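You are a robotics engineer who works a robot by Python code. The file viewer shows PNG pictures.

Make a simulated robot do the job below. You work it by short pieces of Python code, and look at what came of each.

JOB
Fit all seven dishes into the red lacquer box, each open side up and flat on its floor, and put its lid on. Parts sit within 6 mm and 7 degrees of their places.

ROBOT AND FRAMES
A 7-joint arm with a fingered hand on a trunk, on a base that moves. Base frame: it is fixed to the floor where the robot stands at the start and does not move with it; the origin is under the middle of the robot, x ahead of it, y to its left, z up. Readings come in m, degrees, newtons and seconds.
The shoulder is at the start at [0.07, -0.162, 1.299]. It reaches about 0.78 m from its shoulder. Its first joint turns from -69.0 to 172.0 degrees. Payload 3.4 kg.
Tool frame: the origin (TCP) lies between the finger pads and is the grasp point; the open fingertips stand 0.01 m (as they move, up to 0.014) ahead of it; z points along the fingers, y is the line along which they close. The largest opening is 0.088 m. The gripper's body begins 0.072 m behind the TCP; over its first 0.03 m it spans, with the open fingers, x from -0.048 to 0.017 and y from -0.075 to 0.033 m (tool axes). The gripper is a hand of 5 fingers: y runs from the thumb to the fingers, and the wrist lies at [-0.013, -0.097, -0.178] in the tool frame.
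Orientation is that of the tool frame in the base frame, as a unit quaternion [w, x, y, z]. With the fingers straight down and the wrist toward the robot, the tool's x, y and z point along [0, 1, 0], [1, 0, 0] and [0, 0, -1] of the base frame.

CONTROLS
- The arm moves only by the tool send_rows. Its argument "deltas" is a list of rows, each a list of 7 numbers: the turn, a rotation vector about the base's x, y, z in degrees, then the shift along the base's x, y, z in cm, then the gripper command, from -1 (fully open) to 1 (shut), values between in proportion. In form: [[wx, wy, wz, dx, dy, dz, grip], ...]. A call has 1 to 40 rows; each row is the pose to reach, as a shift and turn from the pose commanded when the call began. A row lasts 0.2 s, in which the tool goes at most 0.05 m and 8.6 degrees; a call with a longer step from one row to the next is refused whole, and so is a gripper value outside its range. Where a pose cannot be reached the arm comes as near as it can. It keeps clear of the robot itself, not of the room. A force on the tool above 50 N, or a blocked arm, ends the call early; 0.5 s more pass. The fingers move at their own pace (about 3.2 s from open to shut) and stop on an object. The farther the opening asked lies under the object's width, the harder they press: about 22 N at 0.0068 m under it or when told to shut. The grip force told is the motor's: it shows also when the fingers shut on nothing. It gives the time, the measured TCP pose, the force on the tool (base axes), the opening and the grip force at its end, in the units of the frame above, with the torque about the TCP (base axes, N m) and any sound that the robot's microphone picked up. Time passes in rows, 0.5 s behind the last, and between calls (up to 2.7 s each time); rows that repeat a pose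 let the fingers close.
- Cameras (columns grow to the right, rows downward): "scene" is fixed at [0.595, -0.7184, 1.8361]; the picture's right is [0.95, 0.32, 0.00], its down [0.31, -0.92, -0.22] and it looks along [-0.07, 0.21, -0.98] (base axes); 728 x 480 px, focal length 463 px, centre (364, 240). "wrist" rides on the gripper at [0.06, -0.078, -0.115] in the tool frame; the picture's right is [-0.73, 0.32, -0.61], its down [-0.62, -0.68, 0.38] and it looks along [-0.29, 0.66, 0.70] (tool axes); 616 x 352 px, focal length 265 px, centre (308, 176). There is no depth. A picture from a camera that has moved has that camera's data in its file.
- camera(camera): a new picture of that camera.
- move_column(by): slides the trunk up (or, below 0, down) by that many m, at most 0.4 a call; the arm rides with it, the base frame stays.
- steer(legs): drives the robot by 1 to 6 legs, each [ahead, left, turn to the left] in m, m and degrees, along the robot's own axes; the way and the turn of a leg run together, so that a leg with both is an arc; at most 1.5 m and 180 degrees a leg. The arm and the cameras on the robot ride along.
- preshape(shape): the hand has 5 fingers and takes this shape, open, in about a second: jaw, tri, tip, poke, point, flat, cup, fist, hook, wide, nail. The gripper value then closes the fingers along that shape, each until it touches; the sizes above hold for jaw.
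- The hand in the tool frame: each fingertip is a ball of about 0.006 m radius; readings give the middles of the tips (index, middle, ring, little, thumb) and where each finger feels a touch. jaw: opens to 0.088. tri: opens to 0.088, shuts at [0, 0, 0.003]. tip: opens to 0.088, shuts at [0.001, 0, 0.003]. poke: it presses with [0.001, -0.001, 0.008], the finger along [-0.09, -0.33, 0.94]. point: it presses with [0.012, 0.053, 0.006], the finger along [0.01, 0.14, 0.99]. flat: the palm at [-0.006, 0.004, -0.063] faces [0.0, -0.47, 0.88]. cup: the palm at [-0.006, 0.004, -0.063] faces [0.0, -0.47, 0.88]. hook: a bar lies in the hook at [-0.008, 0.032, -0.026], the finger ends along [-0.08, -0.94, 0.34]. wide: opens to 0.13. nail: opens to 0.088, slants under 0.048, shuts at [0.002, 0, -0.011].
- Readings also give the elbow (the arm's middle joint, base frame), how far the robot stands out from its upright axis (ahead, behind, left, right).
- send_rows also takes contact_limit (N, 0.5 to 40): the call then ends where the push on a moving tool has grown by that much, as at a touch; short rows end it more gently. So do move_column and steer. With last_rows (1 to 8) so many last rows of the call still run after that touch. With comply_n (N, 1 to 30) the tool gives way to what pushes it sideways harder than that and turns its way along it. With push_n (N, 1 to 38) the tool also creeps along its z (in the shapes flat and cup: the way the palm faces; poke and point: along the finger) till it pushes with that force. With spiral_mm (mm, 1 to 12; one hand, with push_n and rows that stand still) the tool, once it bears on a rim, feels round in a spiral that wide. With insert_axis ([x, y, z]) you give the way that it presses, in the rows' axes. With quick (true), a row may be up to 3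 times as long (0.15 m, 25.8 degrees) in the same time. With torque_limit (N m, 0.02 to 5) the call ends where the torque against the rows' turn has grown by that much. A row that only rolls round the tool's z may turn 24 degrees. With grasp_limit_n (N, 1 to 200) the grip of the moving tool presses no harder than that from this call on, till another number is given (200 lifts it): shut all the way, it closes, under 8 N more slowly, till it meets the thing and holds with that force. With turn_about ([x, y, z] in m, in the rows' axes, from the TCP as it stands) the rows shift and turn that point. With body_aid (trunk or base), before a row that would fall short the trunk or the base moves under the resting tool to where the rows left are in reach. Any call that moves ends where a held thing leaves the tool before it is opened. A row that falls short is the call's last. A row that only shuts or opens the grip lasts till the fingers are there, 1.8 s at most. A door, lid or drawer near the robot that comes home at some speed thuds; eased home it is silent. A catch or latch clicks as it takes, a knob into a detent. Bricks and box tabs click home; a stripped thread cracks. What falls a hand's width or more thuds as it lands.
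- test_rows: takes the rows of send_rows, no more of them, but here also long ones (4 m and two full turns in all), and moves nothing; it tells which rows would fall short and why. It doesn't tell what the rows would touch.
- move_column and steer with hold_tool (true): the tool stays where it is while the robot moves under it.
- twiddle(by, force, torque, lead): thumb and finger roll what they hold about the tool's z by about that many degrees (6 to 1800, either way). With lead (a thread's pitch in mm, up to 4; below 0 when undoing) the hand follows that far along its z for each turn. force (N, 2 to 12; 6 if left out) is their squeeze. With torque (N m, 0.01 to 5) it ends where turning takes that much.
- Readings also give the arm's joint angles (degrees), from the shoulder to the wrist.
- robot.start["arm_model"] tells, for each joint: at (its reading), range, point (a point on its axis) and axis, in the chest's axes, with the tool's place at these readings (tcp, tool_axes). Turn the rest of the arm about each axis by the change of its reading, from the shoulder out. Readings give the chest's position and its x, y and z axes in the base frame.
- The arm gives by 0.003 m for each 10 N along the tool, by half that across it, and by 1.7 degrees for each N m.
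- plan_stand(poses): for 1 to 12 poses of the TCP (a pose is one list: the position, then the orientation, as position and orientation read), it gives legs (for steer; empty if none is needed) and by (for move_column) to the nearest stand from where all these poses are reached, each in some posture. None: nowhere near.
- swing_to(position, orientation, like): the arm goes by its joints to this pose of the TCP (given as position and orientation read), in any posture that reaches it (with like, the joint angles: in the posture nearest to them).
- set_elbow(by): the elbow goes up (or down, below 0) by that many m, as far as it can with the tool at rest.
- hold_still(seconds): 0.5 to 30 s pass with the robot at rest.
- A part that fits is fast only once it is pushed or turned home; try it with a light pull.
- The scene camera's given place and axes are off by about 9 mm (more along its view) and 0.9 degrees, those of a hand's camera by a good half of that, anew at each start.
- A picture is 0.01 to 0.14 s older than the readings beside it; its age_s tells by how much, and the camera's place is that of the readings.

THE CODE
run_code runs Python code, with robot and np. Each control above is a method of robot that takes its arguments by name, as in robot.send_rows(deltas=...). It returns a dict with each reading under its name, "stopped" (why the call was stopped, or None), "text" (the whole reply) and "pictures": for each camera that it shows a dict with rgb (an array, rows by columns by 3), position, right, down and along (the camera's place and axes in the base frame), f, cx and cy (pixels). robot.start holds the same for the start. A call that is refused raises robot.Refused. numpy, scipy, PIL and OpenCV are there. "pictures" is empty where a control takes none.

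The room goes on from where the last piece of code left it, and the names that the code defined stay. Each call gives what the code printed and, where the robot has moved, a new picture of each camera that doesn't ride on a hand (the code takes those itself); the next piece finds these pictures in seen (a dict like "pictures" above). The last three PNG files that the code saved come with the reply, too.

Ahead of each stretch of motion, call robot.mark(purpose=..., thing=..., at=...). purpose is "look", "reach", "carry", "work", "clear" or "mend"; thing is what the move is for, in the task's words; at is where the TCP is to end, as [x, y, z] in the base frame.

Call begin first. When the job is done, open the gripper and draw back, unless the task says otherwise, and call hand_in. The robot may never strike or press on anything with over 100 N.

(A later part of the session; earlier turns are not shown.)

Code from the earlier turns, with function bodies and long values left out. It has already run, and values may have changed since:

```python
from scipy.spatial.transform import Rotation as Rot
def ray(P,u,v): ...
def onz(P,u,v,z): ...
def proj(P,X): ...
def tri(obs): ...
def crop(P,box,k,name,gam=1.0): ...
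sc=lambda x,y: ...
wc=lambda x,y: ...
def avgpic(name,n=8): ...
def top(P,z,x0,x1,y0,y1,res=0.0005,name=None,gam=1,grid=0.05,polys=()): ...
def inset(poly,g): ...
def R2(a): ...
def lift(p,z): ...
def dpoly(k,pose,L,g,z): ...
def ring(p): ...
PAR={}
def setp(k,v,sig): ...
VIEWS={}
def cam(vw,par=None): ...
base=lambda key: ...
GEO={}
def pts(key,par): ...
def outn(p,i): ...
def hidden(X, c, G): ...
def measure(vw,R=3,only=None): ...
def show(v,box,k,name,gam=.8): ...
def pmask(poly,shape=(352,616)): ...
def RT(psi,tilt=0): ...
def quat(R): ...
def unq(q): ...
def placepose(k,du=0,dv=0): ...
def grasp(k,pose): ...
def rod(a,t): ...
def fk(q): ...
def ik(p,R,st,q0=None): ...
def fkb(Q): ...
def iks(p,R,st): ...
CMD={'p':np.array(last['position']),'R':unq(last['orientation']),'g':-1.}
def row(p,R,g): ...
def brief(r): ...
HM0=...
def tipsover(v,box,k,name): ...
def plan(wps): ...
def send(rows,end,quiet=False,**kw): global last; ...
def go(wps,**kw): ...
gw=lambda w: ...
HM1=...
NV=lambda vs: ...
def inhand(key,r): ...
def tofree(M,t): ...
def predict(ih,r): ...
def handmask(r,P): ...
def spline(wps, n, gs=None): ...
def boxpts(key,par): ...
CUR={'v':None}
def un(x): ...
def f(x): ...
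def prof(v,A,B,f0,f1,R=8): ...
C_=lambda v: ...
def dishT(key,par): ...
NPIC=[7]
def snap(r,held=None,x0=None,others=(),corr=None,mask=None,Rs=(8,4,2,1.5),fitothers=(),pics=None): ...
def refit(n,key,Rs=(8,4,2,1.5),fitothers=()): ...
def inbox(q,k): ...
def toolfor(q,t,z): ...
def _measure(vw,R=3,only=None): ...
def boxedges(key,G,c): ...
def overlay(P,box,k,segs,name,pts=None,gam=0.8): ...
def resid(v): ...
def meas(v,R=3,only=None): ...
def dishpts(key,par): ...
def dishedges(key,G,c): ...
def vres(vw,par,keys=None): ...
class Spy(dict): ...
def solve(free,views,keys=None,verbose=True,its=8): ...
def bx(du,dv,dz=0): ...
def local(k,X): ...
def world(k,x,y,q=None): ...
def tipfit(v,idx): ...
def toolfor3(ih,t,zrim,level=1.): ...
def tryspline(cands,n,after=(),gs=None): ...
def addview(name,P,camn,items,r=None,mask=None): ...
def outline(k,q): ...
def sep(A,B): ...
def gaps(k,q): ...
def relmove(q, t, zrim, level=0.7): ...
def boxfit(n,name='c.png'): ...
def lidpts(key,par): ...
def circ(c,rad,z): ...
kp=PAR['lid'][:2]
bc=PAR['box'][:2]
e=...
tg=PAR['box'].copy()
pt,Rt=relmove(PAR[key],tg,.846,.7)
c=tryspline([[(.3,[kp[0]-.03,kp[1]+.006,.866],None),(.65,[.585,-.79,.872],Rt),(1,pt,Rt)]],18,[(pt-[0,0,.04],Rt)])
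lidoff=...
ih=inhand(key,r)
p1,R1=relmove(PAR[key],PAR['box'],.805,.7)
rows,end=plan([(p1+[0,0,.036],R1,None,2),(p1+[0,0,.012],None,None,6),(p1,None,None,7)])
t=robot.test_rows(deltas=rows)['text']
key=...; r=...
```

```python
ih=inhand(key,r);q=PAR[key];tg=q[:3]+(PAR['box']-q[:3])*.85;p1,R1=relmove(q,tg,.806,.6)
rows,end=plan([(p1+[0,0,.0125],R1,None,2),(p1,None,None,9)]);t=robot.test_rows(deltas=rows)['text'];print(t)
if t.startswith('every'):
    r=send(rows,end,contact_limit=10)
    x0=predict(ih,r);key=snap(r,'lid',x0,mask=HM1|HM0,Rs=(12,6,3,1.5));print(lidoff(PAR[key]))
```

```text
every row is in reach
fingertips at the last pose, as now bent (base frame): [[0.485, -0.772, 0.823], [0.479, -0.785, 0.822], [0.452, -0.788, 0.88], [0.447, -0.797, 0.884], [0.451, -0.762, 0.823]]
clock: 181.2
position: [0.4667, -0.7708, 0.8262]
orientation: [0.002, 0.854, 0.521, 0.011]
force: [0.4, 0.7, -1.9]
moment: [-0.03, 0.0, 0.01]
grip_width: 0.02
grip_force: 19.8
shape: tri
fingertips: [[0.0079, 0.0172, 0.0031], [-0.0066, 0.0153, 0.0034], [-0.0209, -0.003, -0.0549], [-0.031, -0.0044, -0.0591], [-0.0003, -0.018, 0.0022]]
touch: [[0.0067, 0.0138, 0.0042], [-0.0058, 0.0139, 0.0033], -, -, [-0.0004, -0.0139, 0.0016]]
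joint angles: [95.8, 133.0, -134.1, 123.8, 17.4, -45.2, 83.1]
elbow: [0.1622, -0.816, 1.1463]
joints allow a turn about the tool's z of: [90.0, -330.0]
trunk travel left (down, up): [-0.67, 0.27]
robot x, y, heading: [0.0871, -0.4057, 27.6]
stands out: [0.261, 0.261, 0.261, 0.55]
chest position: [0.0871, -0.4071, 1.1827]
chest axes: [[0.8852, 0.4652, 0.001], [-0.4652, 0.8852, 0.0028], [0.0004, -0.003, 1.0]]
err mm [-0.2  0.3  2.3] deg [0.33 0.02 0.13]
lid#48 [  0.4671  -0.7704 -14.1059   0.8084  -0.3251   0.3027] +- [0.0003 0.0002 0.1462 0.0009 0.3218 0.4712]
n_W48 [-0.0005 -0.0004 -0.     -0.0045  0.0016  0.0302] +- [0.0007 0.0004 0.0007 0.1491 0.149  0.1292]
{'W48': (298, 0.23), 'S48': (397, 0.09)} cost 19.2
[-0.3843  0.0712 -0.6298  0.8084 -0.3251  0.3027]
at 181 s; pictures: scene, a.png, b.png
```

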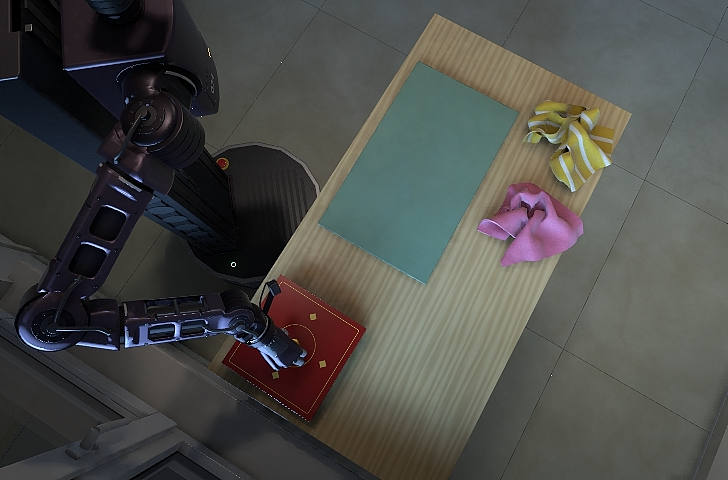

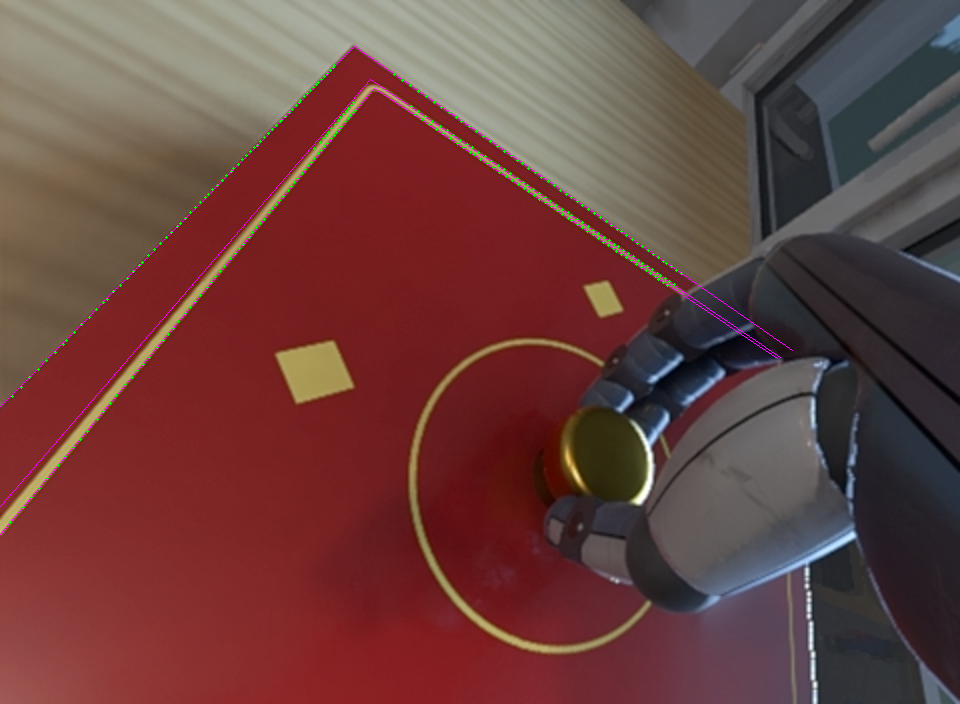

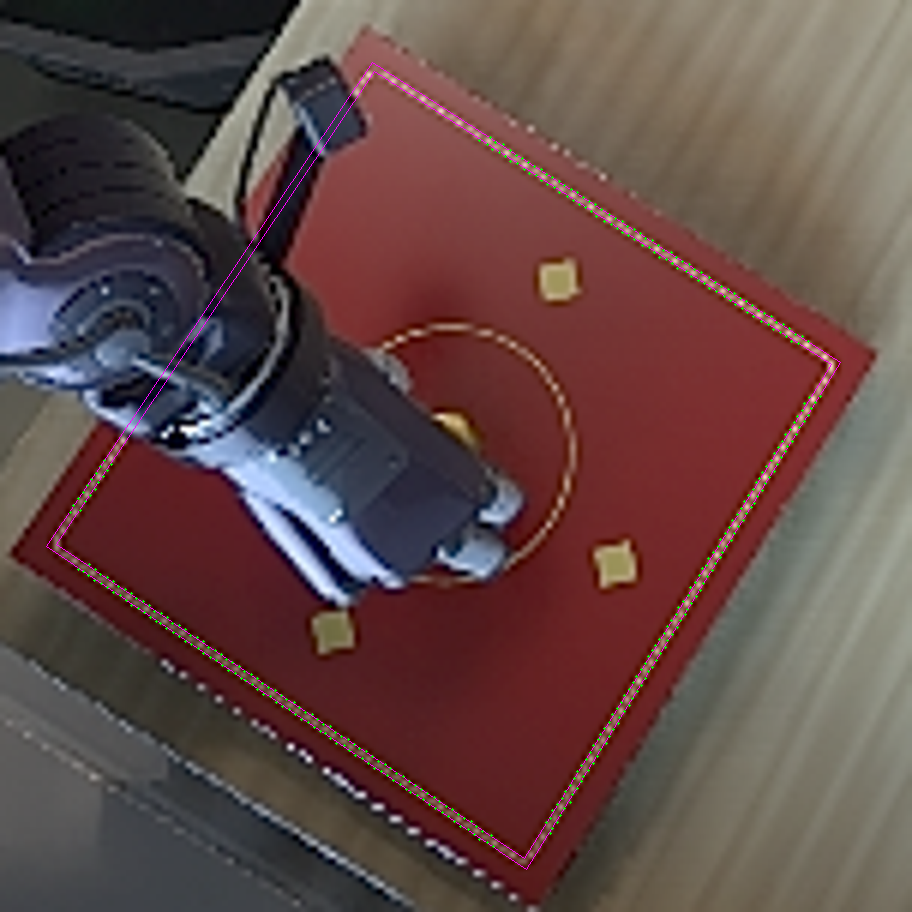

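```python
robot.mark(purpose='work',thing='lid',at=[*map(float,bc),.824])
ih=inhand(key,r)
r=go([(CMD['p']+[0,0,-.007],Rot.from_euler('z',.4,degrees=True)*CMD['R'],None,8)],contact_limit=11)
x0=predict(ih,r);key=snap(r,'lid',x0,mask=HM1|HM0,Rs=(12,6,3,1.5));print(lidoff(PAR[key]))
```

```text
clock: 183.2
position: [0.4672, -0.7704, 0.826]
orientation: [0.002, 0.854, 0.52, 0.01]
force: [-0.6, -1.0, 0.5]
moment: [0.01, -0.04, 0.03]
grip_width: 0.0203
grip_force: 20.3
shape: tri
fingertips: [[0.0056, 0.0161, 0.0032], [-0.0082, 0.0159, 0.0034], [-0.0209, -0.003, -0.0549], [-0.031, -0.0044, -0.0591], [-0.0008, -0.0171, 0.0018]]
touch: [[0.0057, 0.0139, 0.0039], [-0.0076, 0.014, 0.0043], -, -, [-0.0002, -0.0136, 0.0014]]
joint angles: [95.9, 132.8, -134.2, 123.7, 17.4, -45.3, 83.2]
elbow: [0.1662, -0.8177, 1.1405]
joints allow a turn about the tool's z of: [90.0, -330.0]
trunk travel left (down, up): [-0.67, 0.27]
robot x, y, heading: [0.0871, -0.4057, 27.6]
stands out: [0.261, 0.261, 0.261, 0.55]
chest position: [0.0868, -0.4068, 1.1826]
chest axes: [[0.8852, 0.4652, 0.0012], [-0.4652, 0.8852, 0.0024], [0.0, -0.0027, 1.0]]
stopped in row 7: the force on the tool changed by as much as was asked; the commanded pose now lies on the row's line, as far along as the tool got
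err mm [0.3 0.7 9.1] deg [ 0.27  0.12 -0.37]
lid#49 [  0.4673  -0.7705 -14.1571   0.8081  -0.1902   0.143 ] +- [0.0003 0.0002 0.1458 0.0009 0.3207 0.4691]
n_W49 [-0.0005 -0.0004 -0.     -0.0046  0.0033  0.0363] +- [0.0007 0.0003 0.0007 0.149  0.149  0.1291]
{'W49': (295, 0.23), 'S49': (397, 0.09)} cost 18.5
[-0.1849 -0.0528 -0.681   0.8081 -0.1902  0.143 ]
at 183 s; pictures: scene, a.png, b.png
```

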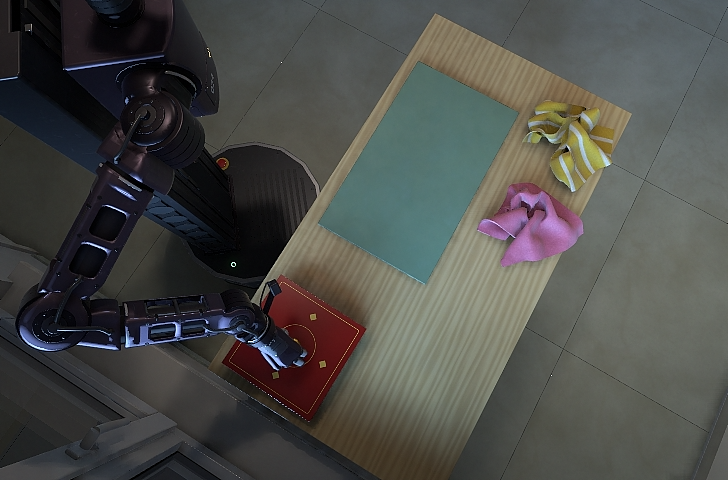

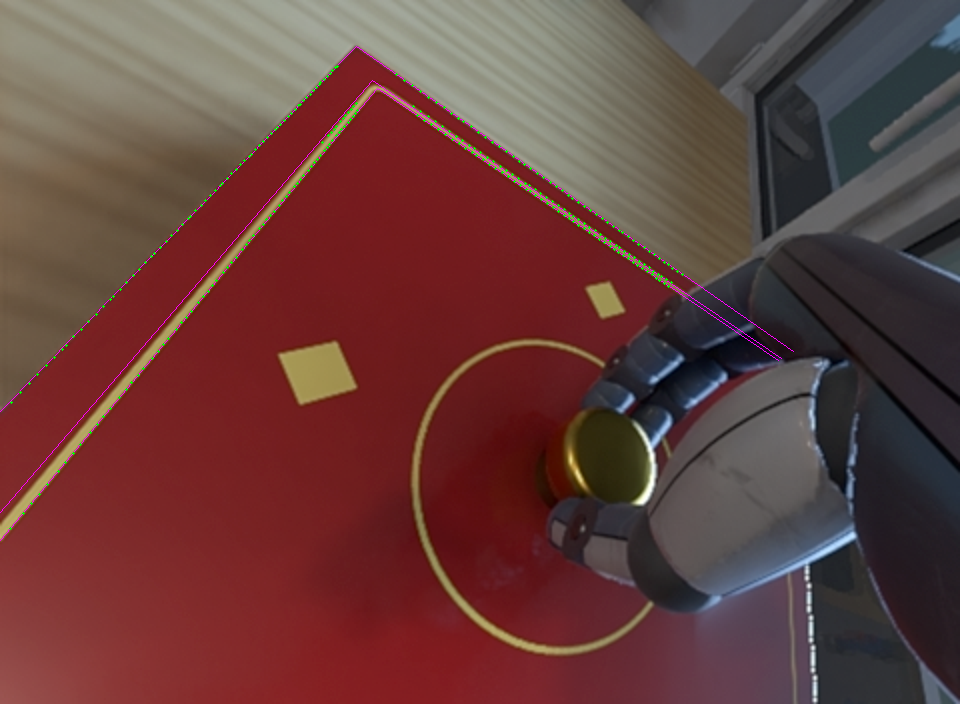

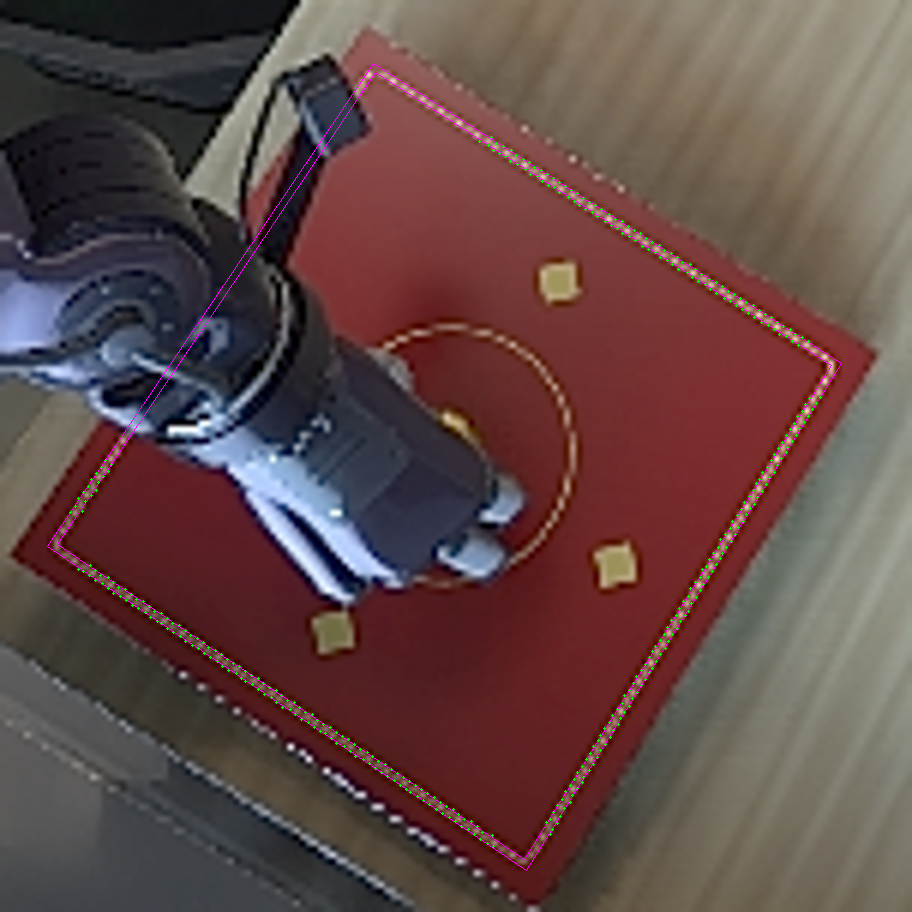

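```python
robot.mark(purpose='clear',thing='lid',at=[.58,-.6,.92])
p0=CMD['p'].copy()
r=go([(p0,None,gw(.05),1),(p0,None,None,1)],quiet=True)
c=tryspline([[(.35,p0+[.002,.002,.045],None),(1,pe,RT(a1))] for pe,a1 in(([.58,-.58,.91],-50),([.59,-.6,.92],-40),([.58,-.63,.92],-27),([.52,-.72,.94],-25))],15,(),[(.8,-1),(1,-1)])
if c:
    robot.mark(purpose='clear',thing='lid',at=[*map(float,c[1][0])])
    r=send(*c,quiet=True)
    key=snap(r,'lid',PAR[key],mask=HM0,Rs=(8,4,1.5));print(lidoff(PAR[key]))
    crop(VIEWS['W%d'%NPIC[0]]['P'],(0,0,616,352),2,'a.png',.65)
```

```text
{'stopped': None, 'position': [0.4667, -0.7719, 0.8248], 'force': [0.2, -0.7, -1.2], 'moment': [-0.03, -0.03, -0.01], 'grip_width': 0.0496, 'grip_force': 0.0, 'joint angles': [96.1, 132.9, -134.5, 123.5, 17.2, -45.1, 83.2]} []
err mm [-0.5 -1.5 -1.2] deg [0. 0. 0.]
every row is in reach
{'stopped': None, 'position': [0.581, -0.5793, 0.9092], 'force': [0.6, 0.1, 0.0], 'moment': [0.0, -0.02, 0.0], 'grip_width': 0.087, 'grip_force': 0.1, 'joint angles': [-44.9, 118.5, 8.3, 129.2, 53.7, -76.0, 147.6]} []
err mm [ 1.   0.7 -0.8] deg [ 0.15 -0.07  0.24]
lid#50 [  0.4671  -0.7706 -14.0792   0.8082   0.1916  -0.1628] +- [0.0003 0.0003 0.2008 0.0013 1.5115 0.954 ]
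n_W50 [-0.      0.     -0.      0.0016  0.0023 -0.0028] +- [0.0007 0.0008 0.0008 0.1493 0.1486 0.1478]
{'W50': (5, 0.05), 'S50': (409, 0.08)} cost 1.8
[-0.3129 -0.1933 -0.603   0.8082  0.1916 -0.1628]
at 190 s; pictures: scene, b.png, a.png
```

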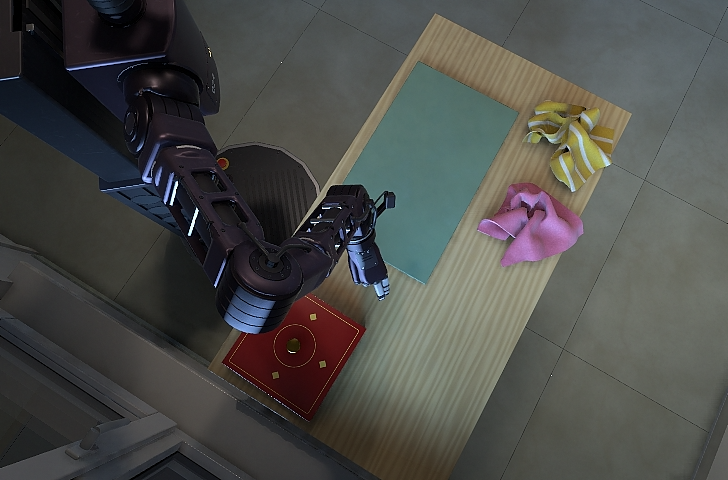

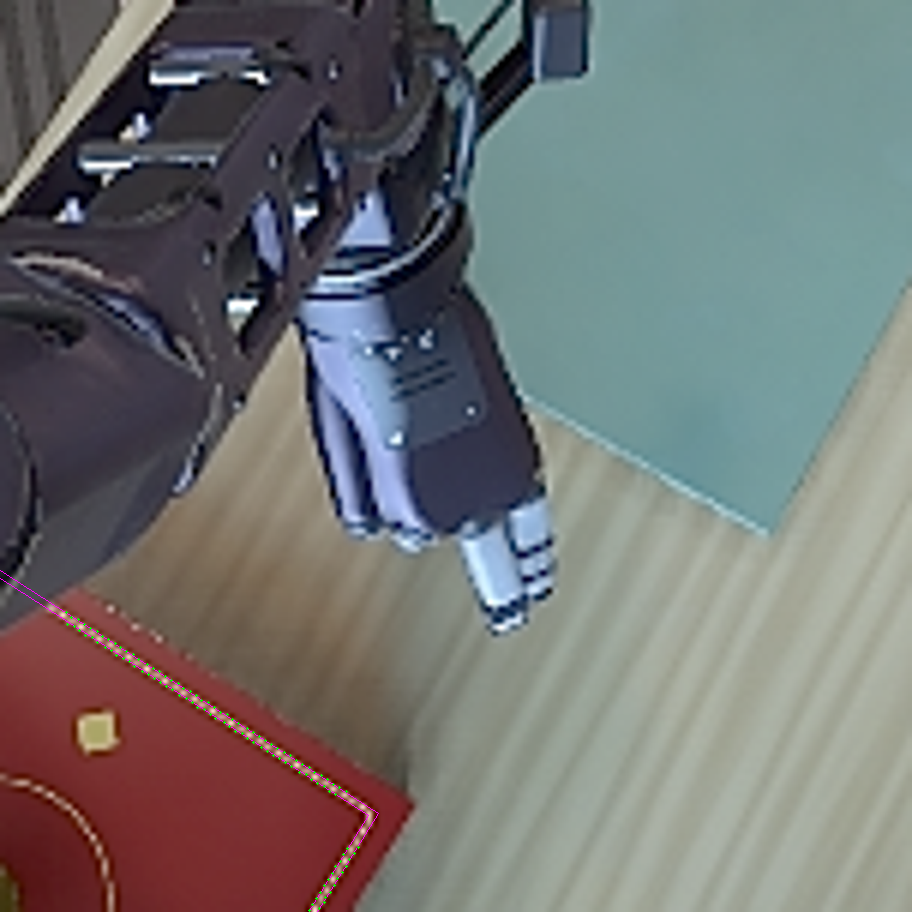

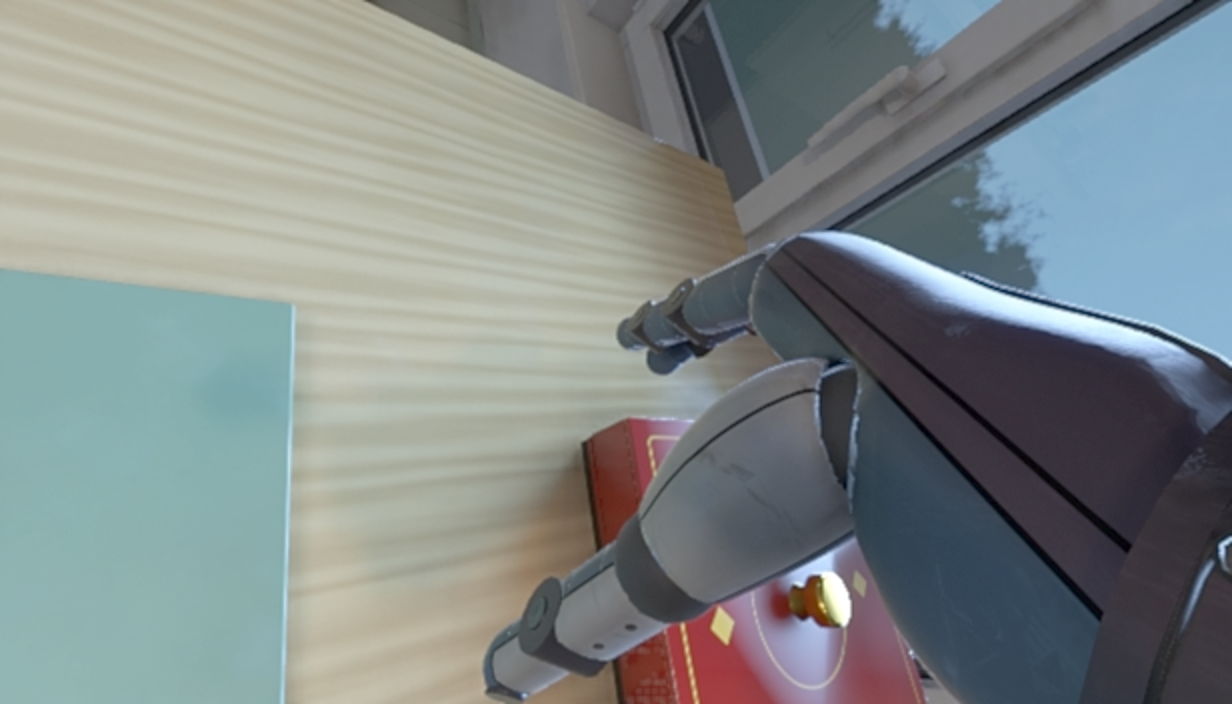

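Request:
hand_in()

```text
Handed in.
```

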